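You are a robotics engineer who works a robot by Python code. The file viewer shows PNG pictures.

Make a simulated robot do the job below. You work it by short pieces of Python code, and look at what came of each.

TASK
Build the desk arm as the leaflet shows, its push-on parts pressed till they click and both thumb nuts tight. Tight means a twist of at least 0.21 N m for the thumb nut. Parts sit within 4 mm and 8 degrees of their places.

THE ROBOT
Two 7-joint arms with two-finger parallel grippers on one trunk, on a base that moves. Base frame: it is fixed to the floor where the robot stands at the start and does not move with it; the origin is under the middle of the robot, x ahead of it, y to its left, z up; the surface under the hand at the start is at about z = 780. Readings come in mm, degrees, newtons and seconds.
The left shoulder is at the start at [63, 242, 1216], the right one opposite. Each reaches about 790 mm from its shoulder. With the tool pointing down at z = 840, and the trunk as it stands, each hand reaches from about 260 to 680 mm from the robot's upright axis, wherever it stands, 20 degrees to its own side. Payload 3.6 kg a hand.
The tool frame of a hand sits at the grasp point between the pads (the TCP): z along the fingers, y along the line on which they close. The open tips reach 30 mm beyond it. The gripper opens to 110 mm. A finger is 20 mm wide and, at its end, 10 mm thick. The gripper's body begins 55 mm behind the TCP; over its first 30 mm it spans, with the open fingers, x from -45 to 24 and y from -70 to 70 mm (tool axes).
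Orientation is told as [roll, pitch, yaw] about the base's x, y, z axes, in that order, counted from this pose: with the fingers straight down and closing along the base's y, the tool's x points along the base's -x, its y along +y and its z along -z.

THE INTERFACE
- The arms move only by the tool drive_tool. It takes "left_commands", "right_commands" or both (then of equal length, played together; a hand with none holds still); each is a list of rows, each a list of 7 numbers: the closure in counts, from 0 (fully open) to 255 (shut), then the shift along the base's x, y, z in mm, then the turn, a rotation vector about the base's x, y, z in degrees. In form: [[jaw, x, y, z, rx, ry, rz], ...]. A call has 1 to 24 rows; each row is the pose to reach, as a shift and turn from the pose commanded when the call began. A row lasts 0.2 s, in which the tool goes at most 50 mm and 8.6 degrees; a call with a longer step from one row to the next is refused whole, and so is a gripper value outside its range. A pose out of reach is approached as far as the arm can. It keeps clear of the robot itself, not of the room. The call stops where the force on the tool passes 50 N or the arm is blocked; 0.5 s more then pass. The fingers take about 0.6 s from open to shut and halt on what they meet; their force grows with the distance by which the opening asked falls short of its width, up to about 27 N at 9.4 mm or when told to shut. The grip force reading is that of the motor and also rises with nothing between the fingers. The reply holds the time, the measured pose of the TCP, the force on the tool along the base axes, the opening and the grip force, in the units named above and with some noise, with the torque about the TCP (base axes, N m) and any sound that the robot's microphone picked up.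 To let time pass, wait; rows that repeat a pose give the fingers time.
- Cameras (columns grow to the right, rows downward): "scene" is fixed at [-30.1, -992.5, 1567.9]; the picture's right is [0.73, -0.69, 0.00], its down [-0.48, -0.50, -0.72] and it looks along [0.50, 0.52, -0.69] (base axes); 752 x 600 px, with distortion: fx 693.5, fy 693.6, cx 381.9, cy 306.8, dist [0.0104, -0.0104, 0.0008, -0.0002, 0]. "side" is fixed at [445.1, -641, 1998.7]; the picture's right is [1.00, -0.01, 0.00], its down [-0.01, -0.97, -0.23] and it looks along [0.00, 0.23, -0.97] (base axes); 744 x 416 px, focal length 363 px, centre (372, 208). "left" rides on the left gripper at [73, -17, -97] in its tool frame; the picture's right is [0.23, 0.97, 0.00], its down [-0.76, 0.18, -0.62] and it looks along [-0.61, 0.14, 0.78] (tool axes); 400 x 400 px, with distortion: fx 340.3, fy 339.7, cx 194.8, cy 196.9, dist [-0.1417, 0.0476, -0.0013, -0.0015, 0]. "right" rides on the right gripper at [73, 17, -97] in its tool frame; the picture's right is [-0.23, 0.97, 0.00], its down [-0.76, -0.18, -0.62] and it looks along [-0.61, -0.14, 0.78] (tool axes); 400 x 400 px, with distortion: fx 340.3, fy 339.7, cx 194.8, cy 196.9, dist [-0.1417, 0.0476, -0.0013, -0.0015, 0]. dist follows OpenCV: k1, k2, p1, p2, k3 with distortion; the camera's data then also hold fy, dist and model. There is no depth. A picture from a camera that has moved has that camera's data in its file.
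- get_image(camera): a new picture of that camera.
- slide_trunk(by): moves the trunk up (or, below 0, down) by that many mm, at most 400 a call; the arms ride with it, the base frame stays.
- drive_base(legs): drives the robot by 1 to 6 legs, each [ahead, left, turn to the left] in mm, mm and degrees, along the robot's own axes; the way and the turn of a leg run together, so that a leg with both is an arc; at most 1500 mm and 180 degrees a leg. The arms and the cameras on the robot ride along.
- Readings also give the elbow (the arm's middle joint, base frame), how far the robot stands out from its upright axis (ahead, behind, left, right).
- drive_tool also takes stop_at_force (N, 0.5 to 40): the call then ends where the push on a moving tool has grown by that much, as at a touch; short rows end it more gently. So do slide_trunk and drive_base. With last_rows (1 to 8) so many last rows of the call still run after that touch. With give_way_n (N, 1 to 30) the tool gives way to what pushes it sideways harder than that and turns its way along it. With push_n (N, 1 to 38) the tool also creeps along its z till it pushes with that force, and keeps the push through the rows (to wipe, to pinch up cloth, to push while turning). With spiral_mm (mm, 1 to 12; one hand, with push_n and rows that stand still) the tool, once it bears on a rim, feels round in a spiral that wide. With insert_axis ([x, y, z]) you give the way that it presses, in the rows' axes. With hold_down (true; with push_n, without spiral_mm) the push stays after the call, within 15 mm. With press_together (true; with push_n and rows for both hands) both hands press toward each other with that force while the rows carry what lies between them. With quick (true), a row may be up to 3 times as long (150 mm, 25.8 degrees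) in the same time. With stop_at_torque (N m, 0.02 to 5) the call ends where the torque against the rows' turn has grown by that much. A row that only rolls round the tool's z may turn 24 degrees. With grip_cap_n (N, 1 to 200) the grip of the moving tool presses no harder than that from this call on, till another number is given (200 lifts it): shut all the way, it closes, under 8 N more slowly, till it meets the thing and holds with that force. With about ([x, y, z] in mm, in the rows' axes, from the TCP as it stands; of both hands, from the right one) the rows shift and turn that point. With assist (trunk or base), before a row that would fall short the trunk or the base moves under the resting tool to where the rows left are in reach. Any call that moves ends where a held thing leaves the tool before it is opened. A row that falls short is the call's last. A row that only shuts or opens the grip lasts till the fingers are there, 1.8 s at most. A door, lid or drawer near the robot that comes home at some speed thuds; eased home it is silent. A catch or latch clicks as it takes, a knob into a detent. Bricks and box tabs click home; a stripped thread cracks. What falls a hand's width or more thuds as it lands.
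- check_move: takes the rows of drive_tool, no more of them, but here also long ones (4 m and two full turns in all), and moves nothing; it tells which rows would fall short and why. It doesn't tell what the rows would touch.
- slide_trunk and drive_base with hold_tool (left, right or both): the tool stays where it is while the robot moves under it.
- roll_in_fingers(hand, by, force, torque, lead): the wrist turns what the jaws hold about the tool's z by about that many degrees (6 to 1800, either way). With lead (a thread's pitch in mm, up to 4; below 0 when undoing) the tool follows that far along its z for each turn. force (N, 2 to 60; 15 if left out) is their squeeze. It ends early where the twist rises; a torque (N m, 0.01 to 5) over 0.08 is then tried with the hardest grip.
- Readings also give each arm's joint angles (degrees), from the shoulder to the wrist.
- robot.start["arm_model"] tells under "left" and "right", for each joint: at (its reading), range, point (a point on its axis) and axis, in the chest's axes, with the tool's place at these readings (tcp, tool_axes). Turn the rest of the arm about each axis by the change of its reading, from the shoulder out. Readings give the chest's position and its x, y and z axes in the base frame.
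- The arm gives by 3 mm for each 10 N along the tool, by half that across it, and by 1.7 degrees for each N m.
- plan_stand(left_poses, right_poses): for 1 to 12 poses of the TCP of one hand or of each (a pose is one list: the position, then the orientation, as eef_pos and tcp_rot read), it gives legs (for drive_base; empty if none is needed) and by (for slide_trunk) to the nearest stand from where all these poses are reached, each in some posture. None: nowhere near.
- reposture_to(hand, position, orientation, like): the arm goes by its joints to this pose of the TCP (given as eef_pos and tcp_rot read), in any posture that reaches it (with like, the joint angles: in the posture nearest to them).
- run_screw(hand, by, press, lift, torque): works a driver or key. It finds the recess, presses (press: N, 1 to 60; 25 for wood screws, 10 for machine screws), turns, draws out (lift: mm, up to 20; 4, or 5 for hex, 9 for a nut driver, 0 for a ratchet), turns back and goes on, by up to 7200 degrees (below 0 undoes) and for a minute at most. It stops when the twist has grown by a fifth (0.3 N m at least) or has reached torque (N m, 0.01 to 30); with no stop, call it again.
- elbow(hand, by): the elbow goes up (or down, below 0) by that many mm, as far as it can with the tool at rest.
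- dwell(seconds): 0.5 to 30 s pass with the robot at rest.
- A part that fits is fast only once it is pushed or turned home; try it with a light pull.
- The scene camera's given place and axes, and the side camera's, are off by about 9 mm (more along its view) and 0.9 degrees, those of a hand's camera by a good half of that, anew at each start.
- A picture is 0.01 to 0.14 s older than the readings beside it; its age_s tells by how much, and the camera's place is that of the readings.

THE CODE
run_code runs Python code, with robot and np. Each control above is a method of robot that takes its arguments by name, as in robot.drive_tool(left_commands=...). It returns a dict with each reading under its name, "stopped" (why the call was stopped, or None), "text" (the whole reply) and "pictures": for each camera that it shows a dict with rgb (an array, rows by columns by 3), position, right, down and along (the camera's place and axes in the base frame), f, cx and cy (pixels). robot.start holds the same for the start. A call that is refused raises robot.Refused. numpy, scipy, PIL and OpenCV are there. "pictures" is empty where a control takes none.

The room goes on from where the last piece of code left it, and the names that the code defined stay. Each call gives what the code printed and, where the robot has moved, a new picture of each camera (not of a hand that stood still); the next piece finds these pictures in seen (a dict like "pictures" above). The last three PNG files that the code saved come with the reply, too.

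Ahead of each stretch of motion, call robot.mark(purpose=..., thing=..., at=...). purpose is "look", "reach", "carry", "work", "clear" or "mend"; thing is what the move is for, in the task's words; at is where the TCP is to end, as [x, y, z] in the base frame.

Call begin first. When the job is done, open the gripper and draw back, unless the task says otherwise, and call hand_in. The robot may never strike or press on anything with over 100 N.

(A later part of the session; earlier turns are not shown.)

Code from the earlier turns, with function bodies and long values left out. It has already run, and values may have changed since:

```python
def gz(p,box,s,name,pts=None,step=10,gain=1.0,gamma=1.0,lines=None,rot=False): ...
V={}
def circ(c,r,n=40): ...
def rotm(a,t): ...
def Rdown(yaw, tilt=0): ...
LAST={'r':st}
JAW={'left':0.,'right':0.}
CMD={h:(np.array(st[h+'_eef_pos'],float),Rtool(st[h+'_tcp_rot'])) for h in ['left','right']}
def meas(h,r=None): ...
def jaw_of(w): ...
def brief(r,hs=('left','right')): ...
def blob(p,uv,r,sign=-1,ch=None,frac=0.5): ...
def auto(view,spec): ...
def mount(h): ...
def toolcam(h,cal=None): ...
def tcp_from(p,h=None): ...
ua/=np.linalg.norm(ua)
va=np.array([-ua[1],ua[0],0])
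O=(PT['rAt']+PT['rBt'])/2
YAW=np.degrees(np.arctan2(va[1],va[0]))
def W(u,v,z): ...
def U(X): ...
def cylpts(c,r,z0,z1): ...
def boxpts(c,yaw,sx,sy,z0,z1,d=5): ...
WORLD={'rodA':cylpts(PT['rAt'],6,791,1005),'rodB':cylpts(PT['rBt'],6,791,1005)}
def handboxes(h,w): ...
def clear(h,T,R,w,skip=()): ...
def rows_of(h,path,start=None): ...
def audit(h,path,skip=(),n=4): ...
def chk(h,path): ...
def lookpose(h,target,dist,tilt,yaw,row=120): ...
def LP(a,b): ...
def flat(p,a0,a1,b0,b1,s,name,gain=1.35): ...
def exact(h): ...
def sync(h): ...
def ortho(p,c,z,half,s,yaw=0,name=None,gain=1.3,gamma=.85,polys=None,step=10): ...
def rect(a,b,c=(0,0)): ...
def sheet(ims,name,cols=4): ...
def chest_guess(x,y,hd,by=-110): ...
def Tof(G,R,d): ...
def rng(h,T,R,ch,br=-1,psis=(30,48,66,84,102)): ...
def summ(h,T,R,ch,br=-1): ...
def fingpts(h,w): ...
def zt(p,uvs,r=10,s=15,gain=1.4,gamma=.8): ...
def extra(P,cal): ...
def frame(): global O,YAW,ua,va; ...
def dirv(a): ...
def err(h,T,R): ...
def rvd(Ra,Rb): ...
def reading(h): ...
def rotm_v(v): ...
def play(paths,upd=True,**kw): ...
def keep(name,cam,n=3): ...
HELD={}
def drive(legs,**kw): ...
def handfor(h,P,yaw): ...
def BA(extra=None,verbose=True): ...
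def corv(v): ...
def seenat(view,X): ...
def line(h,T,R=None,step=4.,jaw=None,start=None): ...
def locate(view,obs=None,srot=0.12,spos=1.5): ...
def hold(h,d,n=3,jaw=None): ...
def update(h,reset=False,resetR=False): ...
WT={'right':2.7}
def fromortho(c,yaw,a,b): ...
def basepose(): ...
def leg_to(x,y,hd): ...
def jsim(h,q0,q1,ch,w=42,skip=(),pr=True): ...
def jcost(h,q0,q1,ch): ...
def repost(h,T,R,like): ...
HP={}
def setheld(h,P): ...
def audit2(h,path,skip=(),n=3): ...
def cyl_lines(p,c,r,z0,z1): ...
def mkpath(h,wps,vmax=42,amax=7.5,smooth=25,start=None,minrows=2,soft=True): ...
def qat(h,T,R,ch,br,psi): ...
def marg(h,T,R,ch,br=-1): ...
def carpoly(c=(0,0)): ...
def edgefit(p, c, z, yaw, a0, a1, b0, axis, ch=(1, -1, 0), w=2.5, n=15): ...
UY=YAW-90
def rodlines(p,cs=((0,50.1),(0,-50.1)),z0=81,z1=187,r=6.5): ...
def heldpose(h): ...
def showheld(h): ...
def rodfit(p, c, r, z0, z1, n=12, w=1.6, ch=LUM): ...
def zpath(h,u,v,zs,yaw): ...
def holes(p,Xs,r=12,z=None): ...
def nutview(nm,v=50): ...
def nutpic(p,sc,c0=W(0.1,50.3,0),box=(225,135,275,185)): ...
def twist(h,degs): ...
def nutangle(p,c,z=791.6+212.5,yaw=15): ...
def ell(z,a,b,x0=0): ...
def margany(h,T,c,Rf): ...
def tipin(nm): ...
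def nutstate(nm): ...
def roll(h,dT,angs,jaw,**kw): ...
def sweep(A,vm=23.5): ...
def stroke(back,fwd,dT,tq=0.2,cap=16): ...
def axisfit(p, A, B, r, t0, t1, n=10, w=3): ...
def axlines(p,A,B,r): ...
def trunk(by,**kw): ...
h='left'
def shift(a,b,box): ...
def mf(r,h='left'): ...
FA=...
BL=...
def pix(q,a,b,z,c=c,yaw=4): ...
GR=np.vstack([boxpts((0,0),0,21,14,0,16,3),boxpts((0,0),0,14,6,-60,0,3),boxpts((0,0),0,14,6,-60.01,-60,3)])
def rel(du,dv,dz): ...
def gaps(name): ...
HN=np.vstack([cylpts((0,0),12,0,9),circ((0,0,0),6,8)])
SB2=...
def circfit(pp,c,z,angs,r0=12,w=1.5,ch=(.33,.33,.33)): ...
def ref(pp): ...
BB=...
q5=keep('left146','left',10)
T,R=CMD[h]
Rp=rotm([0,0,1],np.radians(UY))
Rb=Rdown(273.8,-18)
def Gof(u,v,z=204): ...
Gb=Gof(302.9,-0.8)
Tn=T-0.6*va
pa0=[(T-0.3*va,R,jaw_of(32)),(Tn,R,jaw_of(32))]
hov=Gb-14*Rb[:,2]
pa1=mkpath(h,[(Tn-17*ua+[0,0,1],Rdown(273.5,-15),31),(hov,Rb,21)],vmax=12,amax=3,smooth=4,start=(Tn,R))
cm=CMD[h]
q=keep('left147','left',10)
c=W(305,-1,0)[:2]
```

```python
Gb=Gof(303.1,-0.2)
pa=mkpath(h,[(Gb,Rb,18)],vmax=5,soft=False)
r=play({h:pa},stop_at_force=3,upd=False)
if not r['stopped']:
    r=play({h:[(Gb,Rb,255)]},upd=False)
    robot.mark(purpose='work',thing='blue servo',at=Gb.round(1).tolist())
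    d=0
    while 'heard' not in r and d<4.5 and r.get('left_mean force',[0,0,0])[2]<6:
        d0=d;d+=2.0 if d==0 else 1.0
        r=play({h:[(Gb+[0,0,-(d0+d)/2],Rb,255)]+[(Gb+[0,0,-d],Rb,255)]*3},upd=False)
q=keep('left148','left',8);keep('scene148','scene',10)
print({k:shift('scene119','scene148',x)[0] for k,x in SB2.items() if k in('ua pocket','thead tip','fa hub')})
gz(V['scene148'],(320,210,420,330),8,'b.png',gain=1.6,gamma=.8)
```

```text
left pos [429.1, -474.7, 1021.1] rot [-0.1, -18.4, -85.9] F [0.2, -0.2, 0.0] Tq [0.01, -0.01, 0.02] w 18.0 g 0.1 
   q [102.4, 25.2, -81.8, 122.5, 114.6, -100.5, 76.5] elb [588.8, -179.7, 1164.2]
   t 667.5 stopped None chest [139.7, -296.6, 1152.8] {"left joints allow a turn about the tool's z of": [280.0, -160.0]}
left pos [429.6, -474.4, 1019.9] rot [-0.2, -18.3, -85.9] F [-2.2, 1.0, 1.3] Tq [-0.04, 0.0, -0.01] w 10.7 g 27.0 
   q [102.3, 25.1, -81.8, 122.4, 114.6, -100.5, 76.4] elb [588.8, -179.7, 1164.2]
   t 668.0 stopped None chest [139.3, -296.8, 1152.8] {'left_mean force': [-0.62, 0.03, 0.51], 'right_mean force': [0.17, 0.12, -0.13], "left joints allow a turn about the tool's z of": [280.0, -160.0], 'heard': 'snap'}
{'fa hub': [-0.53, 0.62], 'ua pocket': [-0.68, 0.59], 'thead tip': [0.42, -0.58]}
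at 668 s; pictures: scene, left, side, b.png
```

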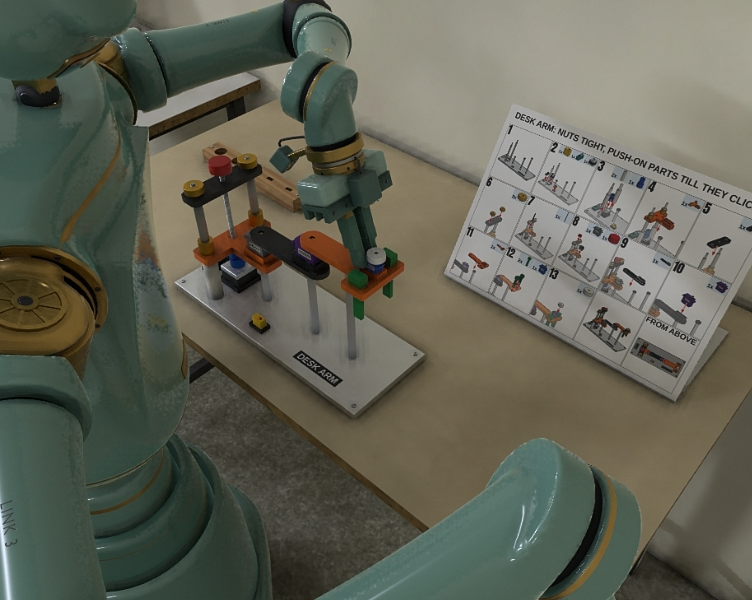

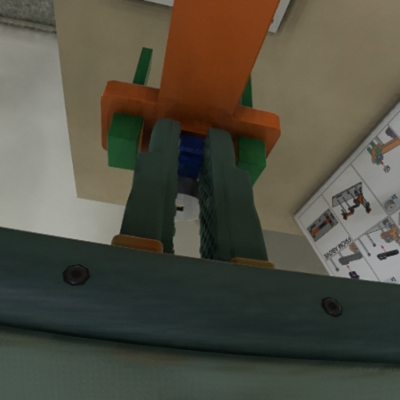

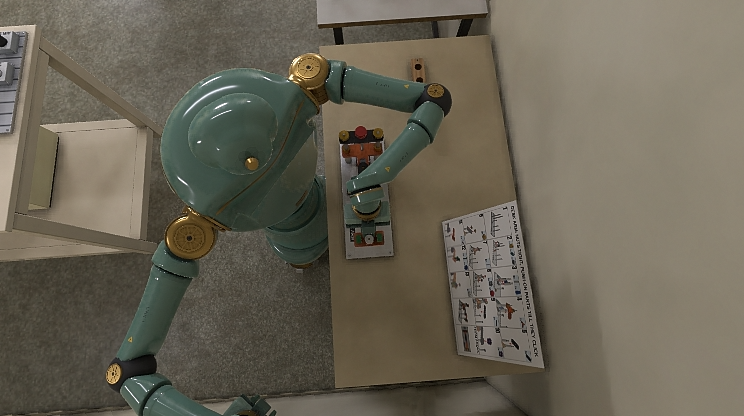

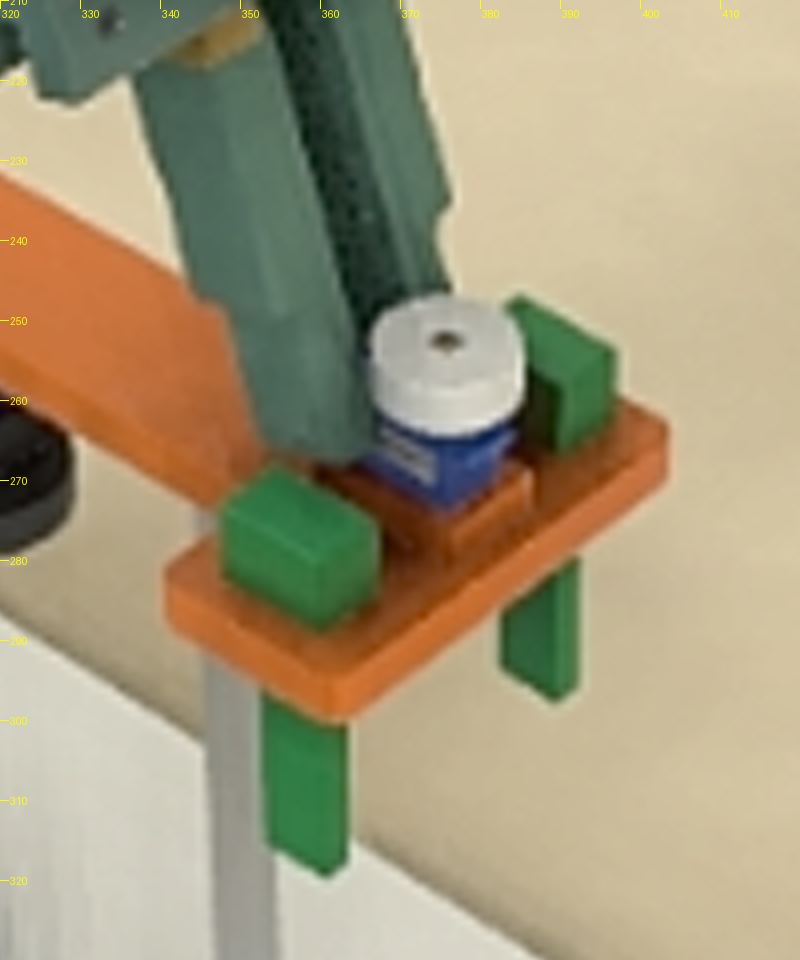

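```python
T0,Rc=CMD[h]
j0=JAW[h]
jo=jaw_of(18)
rel=[(T0,Rc,jo),(T0,Rc,jo),(T0,Rc,jo)]
back=[(T0-d*Rc[:,2],Rc,jo) for d in (4,13,30)]
JAW[h]=jo
Tend=np.array([500,-400,1150.])
rest=mkpath(h,[(T0-75*Rc[:,2],None,18),(T0-110*Rc[:,2]+np.array([25,10,0]),None,35),(Tend,None,60)],vmax=34,start=(T0-30*Rc[:,2],Rc),smooth=12)
JAW[h]=j0
path=rel+back+rest
for p in path: print(np.round(p[0],1), np.round(U(p[0]),1), round(110*(1-p[2]/255),1))
audit(h,path)
chk(h,path)
print(LAST['r']['text'][:1500])
```

```text
[ 428.4 -474.4 1021.1] [284.3  -0.1 229.4] 18.0
[ 428.4 -474.4 1021.1] [284.3  -0.1 229.4] 18.0
[ 428.4 -474.4 1021.1] [284.3  -0.1 229.4] 18.0
[ 428.3 -473.1 1024.9] [283.1  -0.1 233.2] 18.0
[ 428.1 -470.4 1033.4] [280.3  -0.1 241.8] 18.0
[ 427.8 -465.1 1049.6] [275.   -0.1 258. ] 18.0
[ 427.5 -461.2 1061.6] [271.1  -0.  270. ] 18.0
[ 428.2 -453.1 1085.2] [263.1   1.2 293.6] 18.8
[ 439.9 -440.2 1110. ] [251.   13.8 318.4] 27.1
[ 459.3 -425.5 1129.1] [237.8  34.2 337.5] 39.1
[ 477.5 -414.  1138.8] [227.6  53.2 347.2] 48.5
[ 489.9 -406.3 1145. ] [220.8  66.  353.3] 54.8
[ 496.5 -402.2 1148.3] [217.1  73.  356.7] 58.2
[ 499.3 -400.5 1149.6] [215.6  75.8 358. ] 59.6
[ 500. -400. 1150.] [215.2  76.6 358.4] 60.0
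left 15 rows; clearance [('green2', (2.2, 'tip1', 3)), ('blue', (2.4, 'tip-1', 4)), ('horn', (3.0, 'tip-1', 4)), ('fa', (3.1, 'tip-1', 2))]
check: every row is in reach
time_s: 668.0
left_eef_pos: [429.6, -474.4, 1019.9]
left_tcp_rot: [-0.2, -18.3, -85.9]
left_contact_force: [-2.2, 1.0, 1.3]
left_mean force: [-0.62, 0.03, 0.51]
left_ft_torque: [-0.04, 0.0, -0.01]
left_width: 10.7
left_grasp_force: 27.0
left_joint angles: [102.3, 25.1, -81.8, 122.4, 114.6, -100.5, 76.4]
left_elbow: [588.8, -179.7, 1164.2]
right_eef_pos: [167.0, -917.6, 1022.1]
right_tcp_rot: [0.4, 0.0, 50.2]
right_contact_force: [-0.3, -0.2, 0.6]
right_mean force: [0.17, 0.12, -0.13]
right_ft_torque: [-0.01, -0.02, 0.01]
right_width: 44.5
right_grasp_force: 0.0
right_joint angles: [76.8, 81.0, -51.9, 97.8, 138.0, -133.7, -18.9]
right_elbow: [-84.1, -803.8, 1136.5]
left joints allow a turn about the tool's z of: [280.0, -160.0]
trunk travel left (down, up): [-269.0, 494.0]
robot x, y, heading: [88.8, -262.9, -33.5]
stands out: [491.0, 323.0, 408.0, 608.0]
chest position: [139.3, -296.8, 1152.8]
chest axes: [[0.8194, -0.5445, -0.179], [0.5535, 0.8328, 0.0003], [0.1489, -0.0994, 0.9838]]
heard: snap
at 668 s; pictures: scene, side
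```

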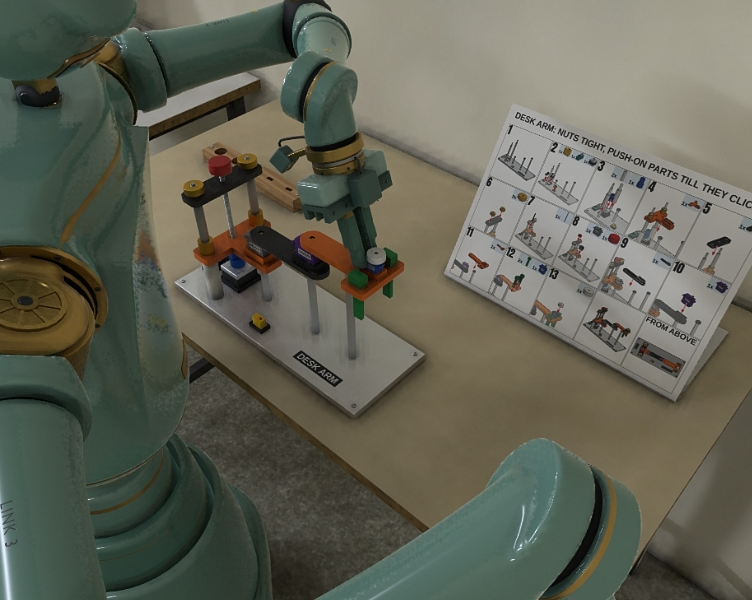

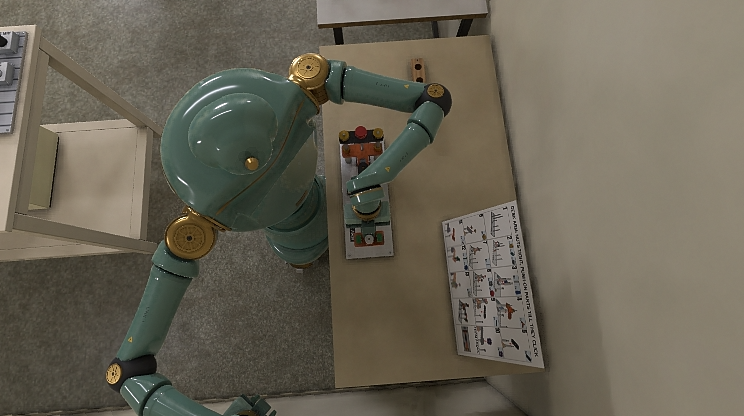

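```python
Tend=np.array([480,-410,1150.])
robot.mark(purpose='clear',thing='blue servo of the finished desk arm',at=Tend.tolist())
T0,Rcur=CMD[h]
r=play({h:[(T0,Rcur,jo),(T0,Rcur,jo)]},upd=False)
print([l for l in r['text'].split('\n') if l.startswith(('heard','left_width','left_mean','left_contact'))])
if r['left_width']>15 and not r['stopped']:
    back=[(T0-d*Rcur[:,2],Rcur,jo) for d in (4,13,30)]
    rest=mkpath(h,[(T0-75*Rcur[:,2],None,18),(T0-110*Rcur[:,2]+np.array([20,8,0]),None,40),(Tend,None,70)],vmax=34,start=(T0-30*Rcur[:,2],Rcur),smooth=12)
    r=play({h:back+rest})
    print([l for l in r['text'].split('\n') if l.startswith(('heard','left_width','left_mean','left_contact'))])
```

```text
left pos [429.2, -475.0, 1020.9] rot [0.1, -18.0, -86.0] F [0.7, -0.9, -0.7] Tq [0.0, 0.03, 0.04] w 17.8 g 0.0 
   q [102.7, 24.9, -82.1, 122.3, 114.9, -100.8, 76.6] elb [594.5, -182.7, 1166.4]
   t 669.2 stopped None chest [139.5, -296.8, 1152.8] {'left_mean force': [-0.68, -0.01, 0.65], 'right_mean force': [-0.13, 0.07, 0.15], "left joints allow a turn about the tool's z of": [280.0, -160.0]}
['left_contact_force: [0.7, -0.9, -0.7]', 'left_mean force: [-0.68, -0.01, 0.65]', 'left_width: 17.8']
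left pos [481.4, -409.3, 1148.3] rot [-0.2, -18.4, -86.3] F [0.0, 0.4, 0.3] Tq [0.02, -0.04, 0.0] w 69.8 g 0.0 
   q [117.6, 38.6, -73.7, 119.2, 141.6, -110.1, 67.8] elb [590.1, -100.7, 1235.8]
   t 672.2 stopped None chest [138.4, -298.0, 1156.0] {"left joints allow a turn about the tool's z of": [280.0, -150.0]}
Traceback (most recent call last):
  File "code44", line 3, in update
    T,R=CMD[h];Tm,Rm=reading(h);c=COV[h]
                     ~~~~~~~^^^
  File "code30", line 5, in reading
    Tc,Rc_=exact(h);Te,Re=meas(h)
           ~~~~~^^^
  File "code19", line 3, in exact
    p=robot.get_image(camera=h)['pictures'][h];return tcp_from(p,h)
                                                      ~~~~~~~~^^^^^
  File "code15", line 12, in tcp_from
    h=h or p['cam'];c,Rm=mount(h);R=Rc(p).T@Rm
                                    ~~^^^
TypeError: 'numpy.ndarray' object is not callable
at 672 s; pictures: scene, left, side
```

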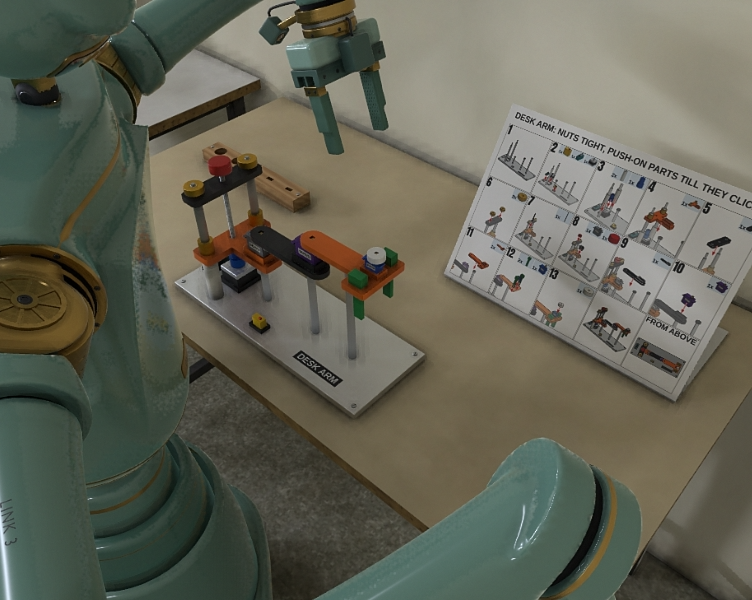

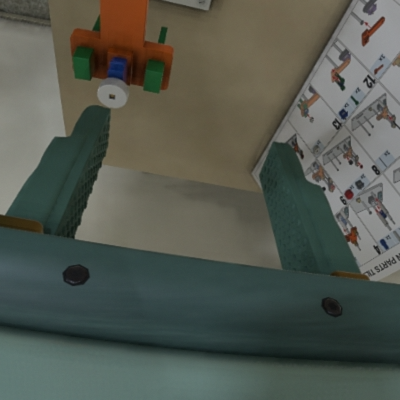

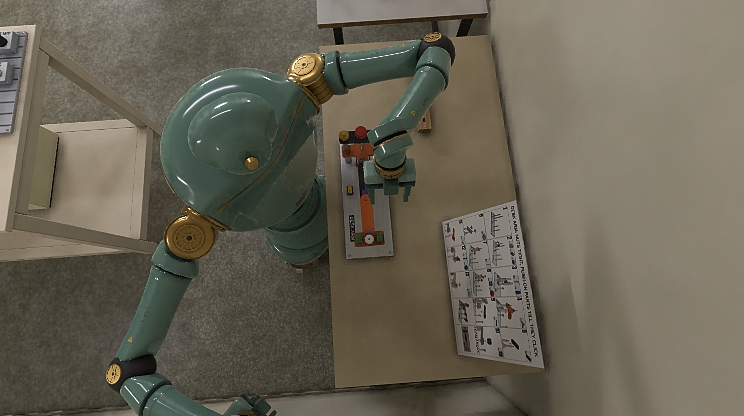

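```python
def Rc(p): return np.array([p['right'],p['down'],p['along']],float)
print([l for l in LAST['r']['text'].split('\n') if l.startswith(('heard','left_width','left_contact'))])
p=keep('scene149','scene',10)
gz(p,(170,140,430,420),4,'b.png',step=0,gamma=0.8)
gz(V['scene149'],(440,200,752,400),4,'c.png',step=0)
q=keep('left150','left',8)
gz(V['left150'],(50,0,230,130),6,'d.png',step=0,gamma=0.7)
for k in SB2:
    try: print(k, shift('scene119','scene149',SB2[k]))
    except Exception as e: print(k,'n/a')
print([k for k in V if k.startswith('scene')][-12:])
```

```text
['left_contact_force: [0.0, 0.4, 0.3]', 'left_width: 69.8']
fa hub ([-0.31, 0.47], 0.991)
purple label ([-0.54, 0.43], 0.983)
ua pocket ([-0.54, 0.49], 0.991)
ua hub ([0.03, 0.3], 0.958)
carr ([-0.25, 0.19], 0.991)
thead tip ([0.74, -0.81], 0.975)
knob ([-0.18, -0.01], 0.997)
post2 ([-0.03, -0.13], 0.999)
['scene133', 'scene137', 'scene140', 'scene141', 'scene142', 'scene143', 'scene144', 'scene145', 'scene146', 'scene147', 'scene148', 'scene149']
at 672 s; pictures: b.png, c.png, d.png
```

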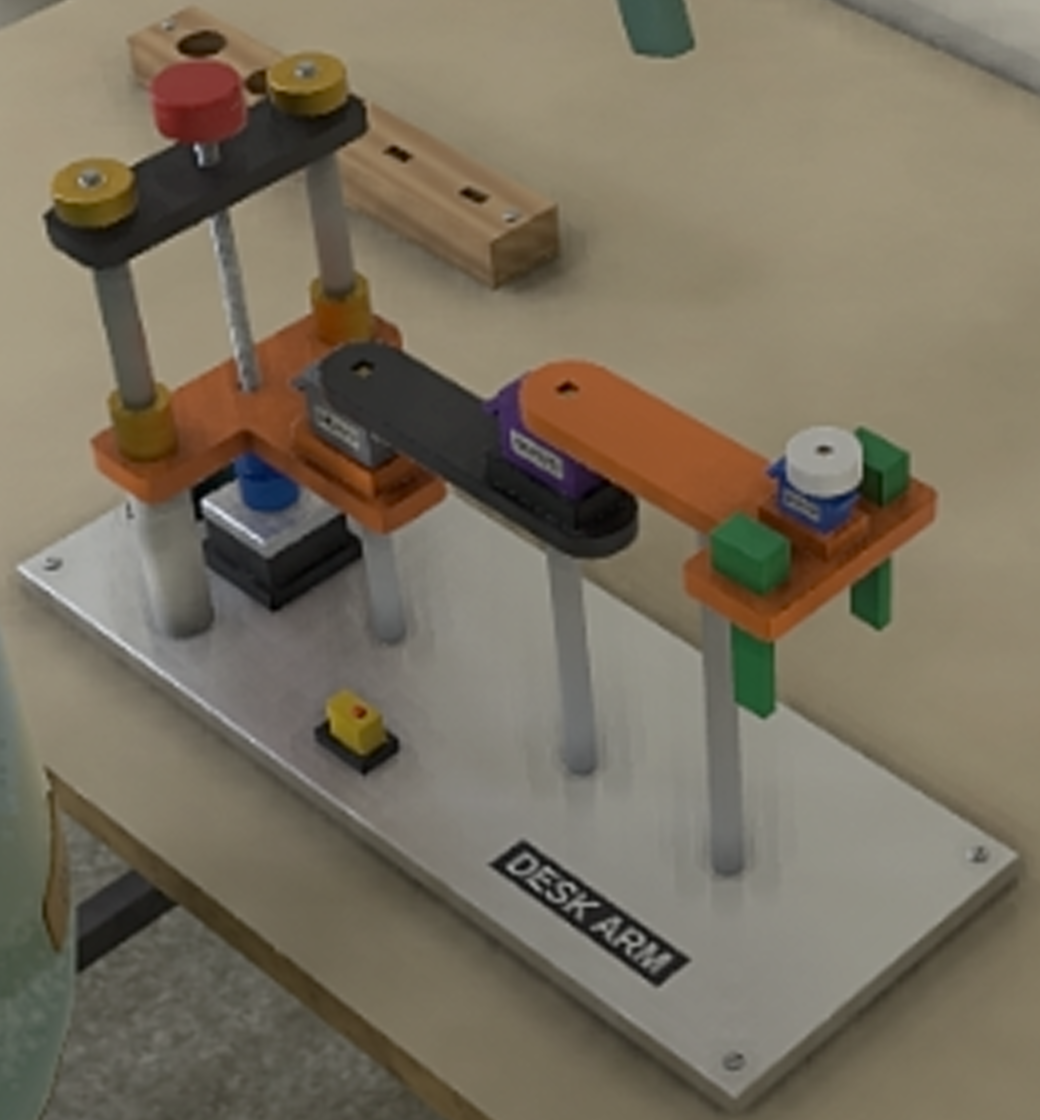

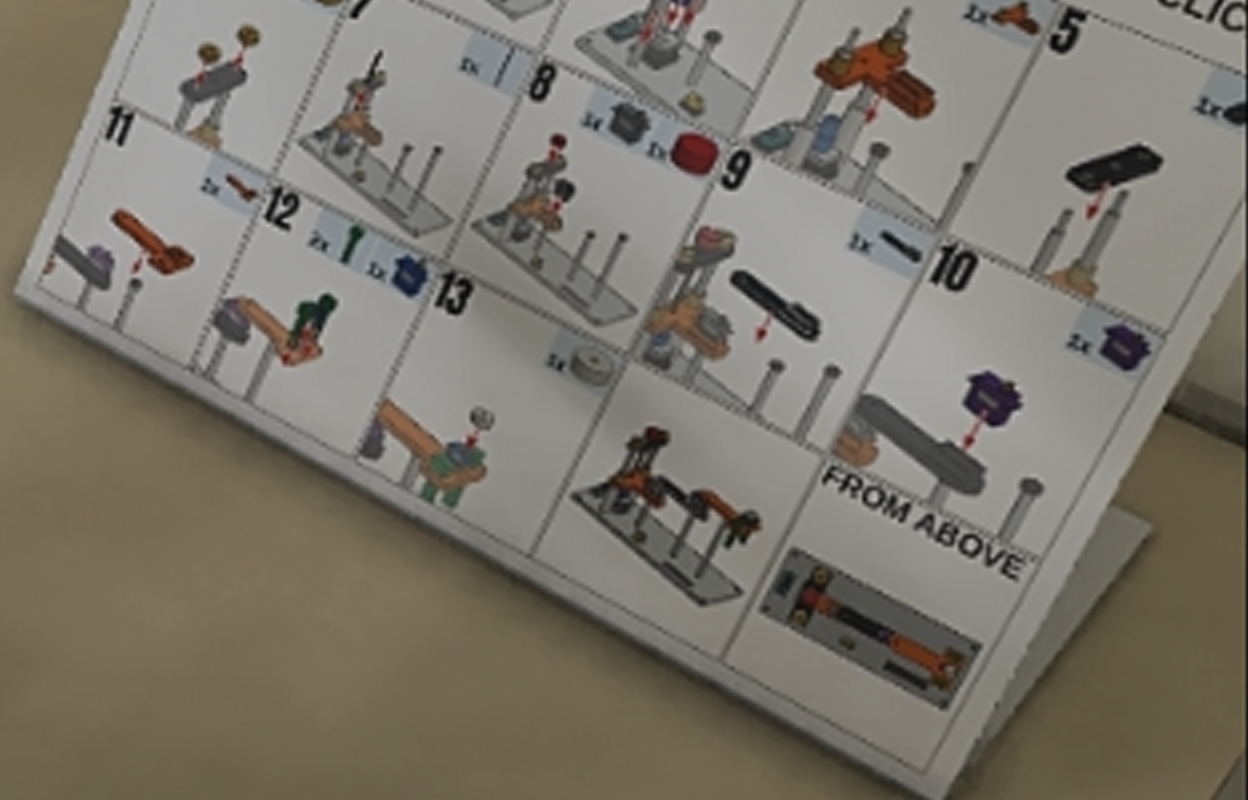

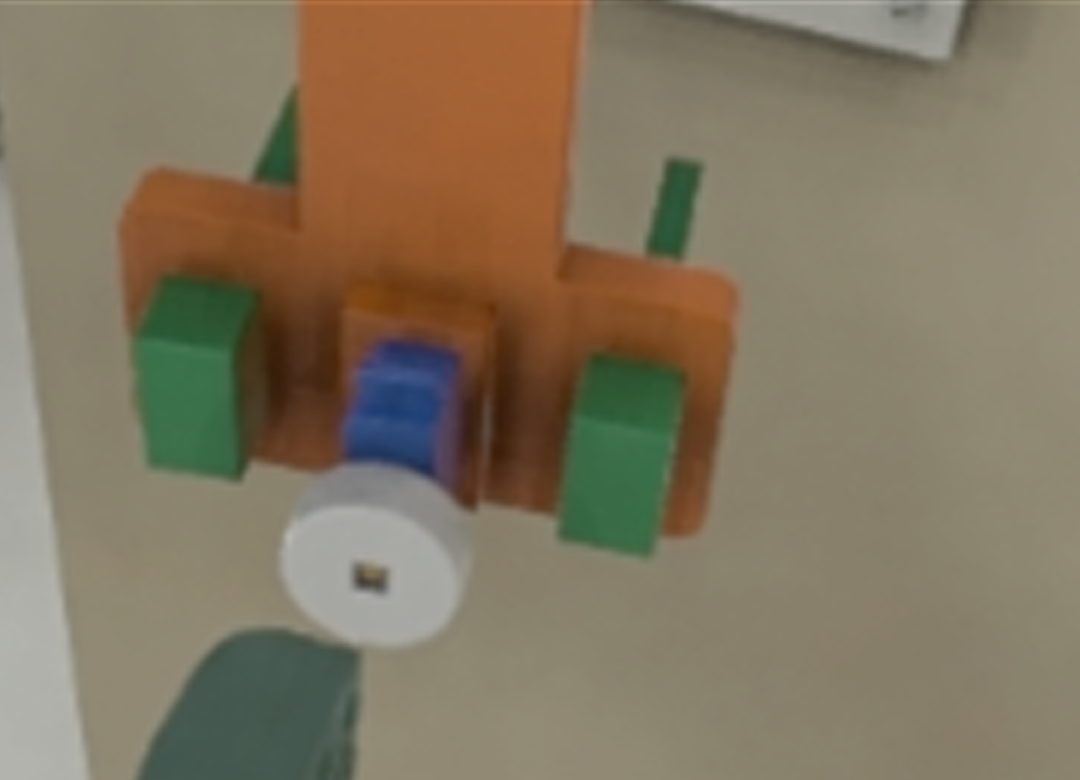

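```python
import time
keep('side151','side',10)
gz(V['side151'],(320,105,450,275),6,'b.png',step=0,gamma=0.85)
time.sleep(2)
keep('scene152','scene',10)
B=dict(SB2); B['horn']=(364,244,390,272); B['green1']=(346,266,370,292); B['green2']=(382,245,400,268); B['nuts']=(180,150,262,200); B['yellow']=(246,310,272,334)
for k in B:
    try: print(k, shift('scene149','scene152',B[k]))
    except Exception as e: print(k,'n/a')
gz(V['scene152'],(330,225,420,330),10,'c.png',step=0,gamma=0.8)
print(robot.get_image(camera='scene')['text'][:600])
```

```text
fa hub ([0.19, 0.02], 0.997)
purple label ([-0.02, -0.05], 0.996)
ua pocket ([-0.31, -0.04], 0.993)
ua hub ([0.11, -0.0], 0.986)
carr ([-0.03, -0.06], 0.997)
thead tip ([0.02, 0.02], 0.999)
knob ([-0.03, -0.05], 0.998)
post2 ([-0.02, -0.13], 0.999)
horn ([0.02, 0.01], 1.0)
green1 ([-0.01, -0.01], 0.998)
green2 ([0.01, 0.03], 1.0)
nuts ([-0.02, -0.01], 1.0)
yellow ([-0.01, -0.05], 0.998)
taken
at 672 s; pictures: b.png, c.png
```

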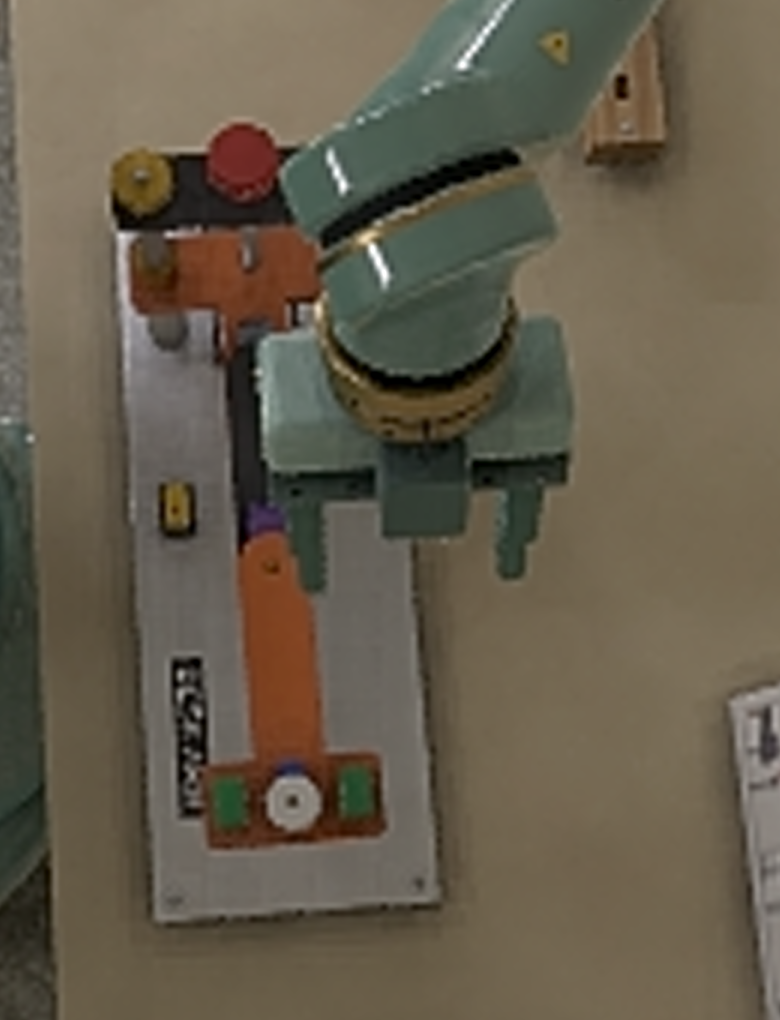

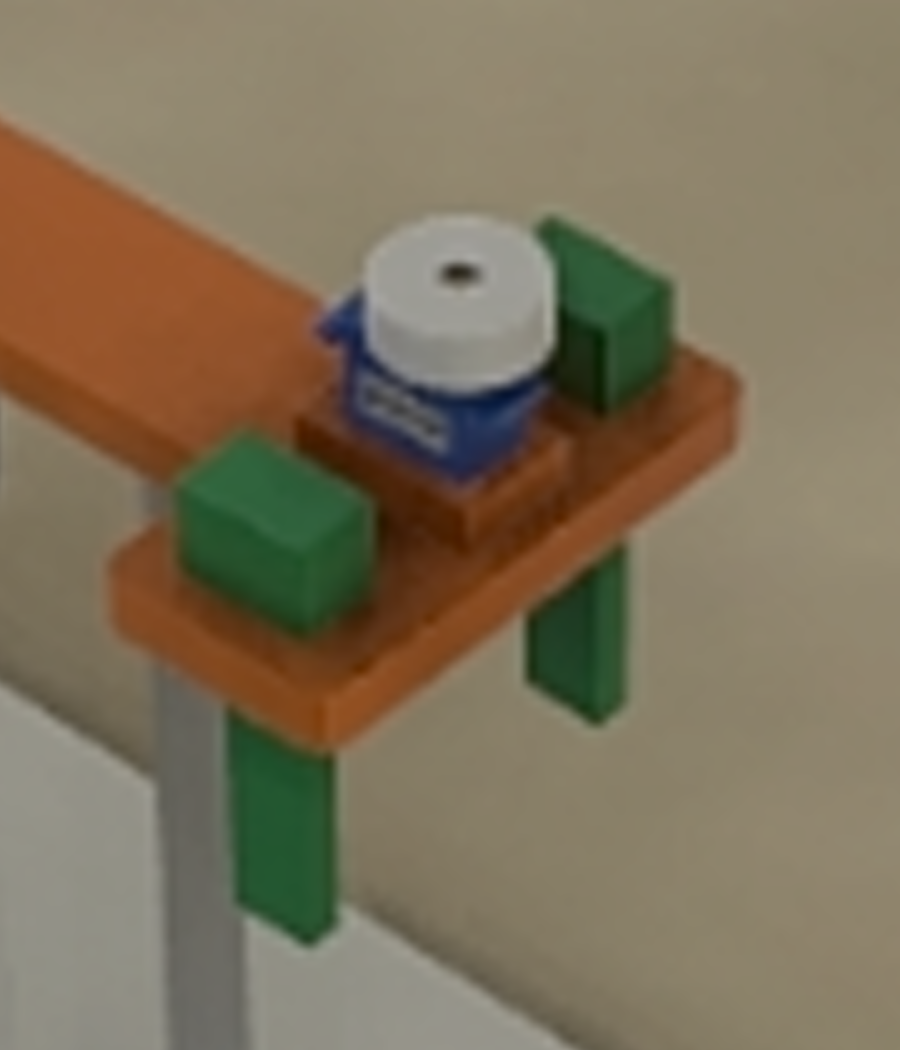

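Request:
hand_in()

```text
Handed in.
```

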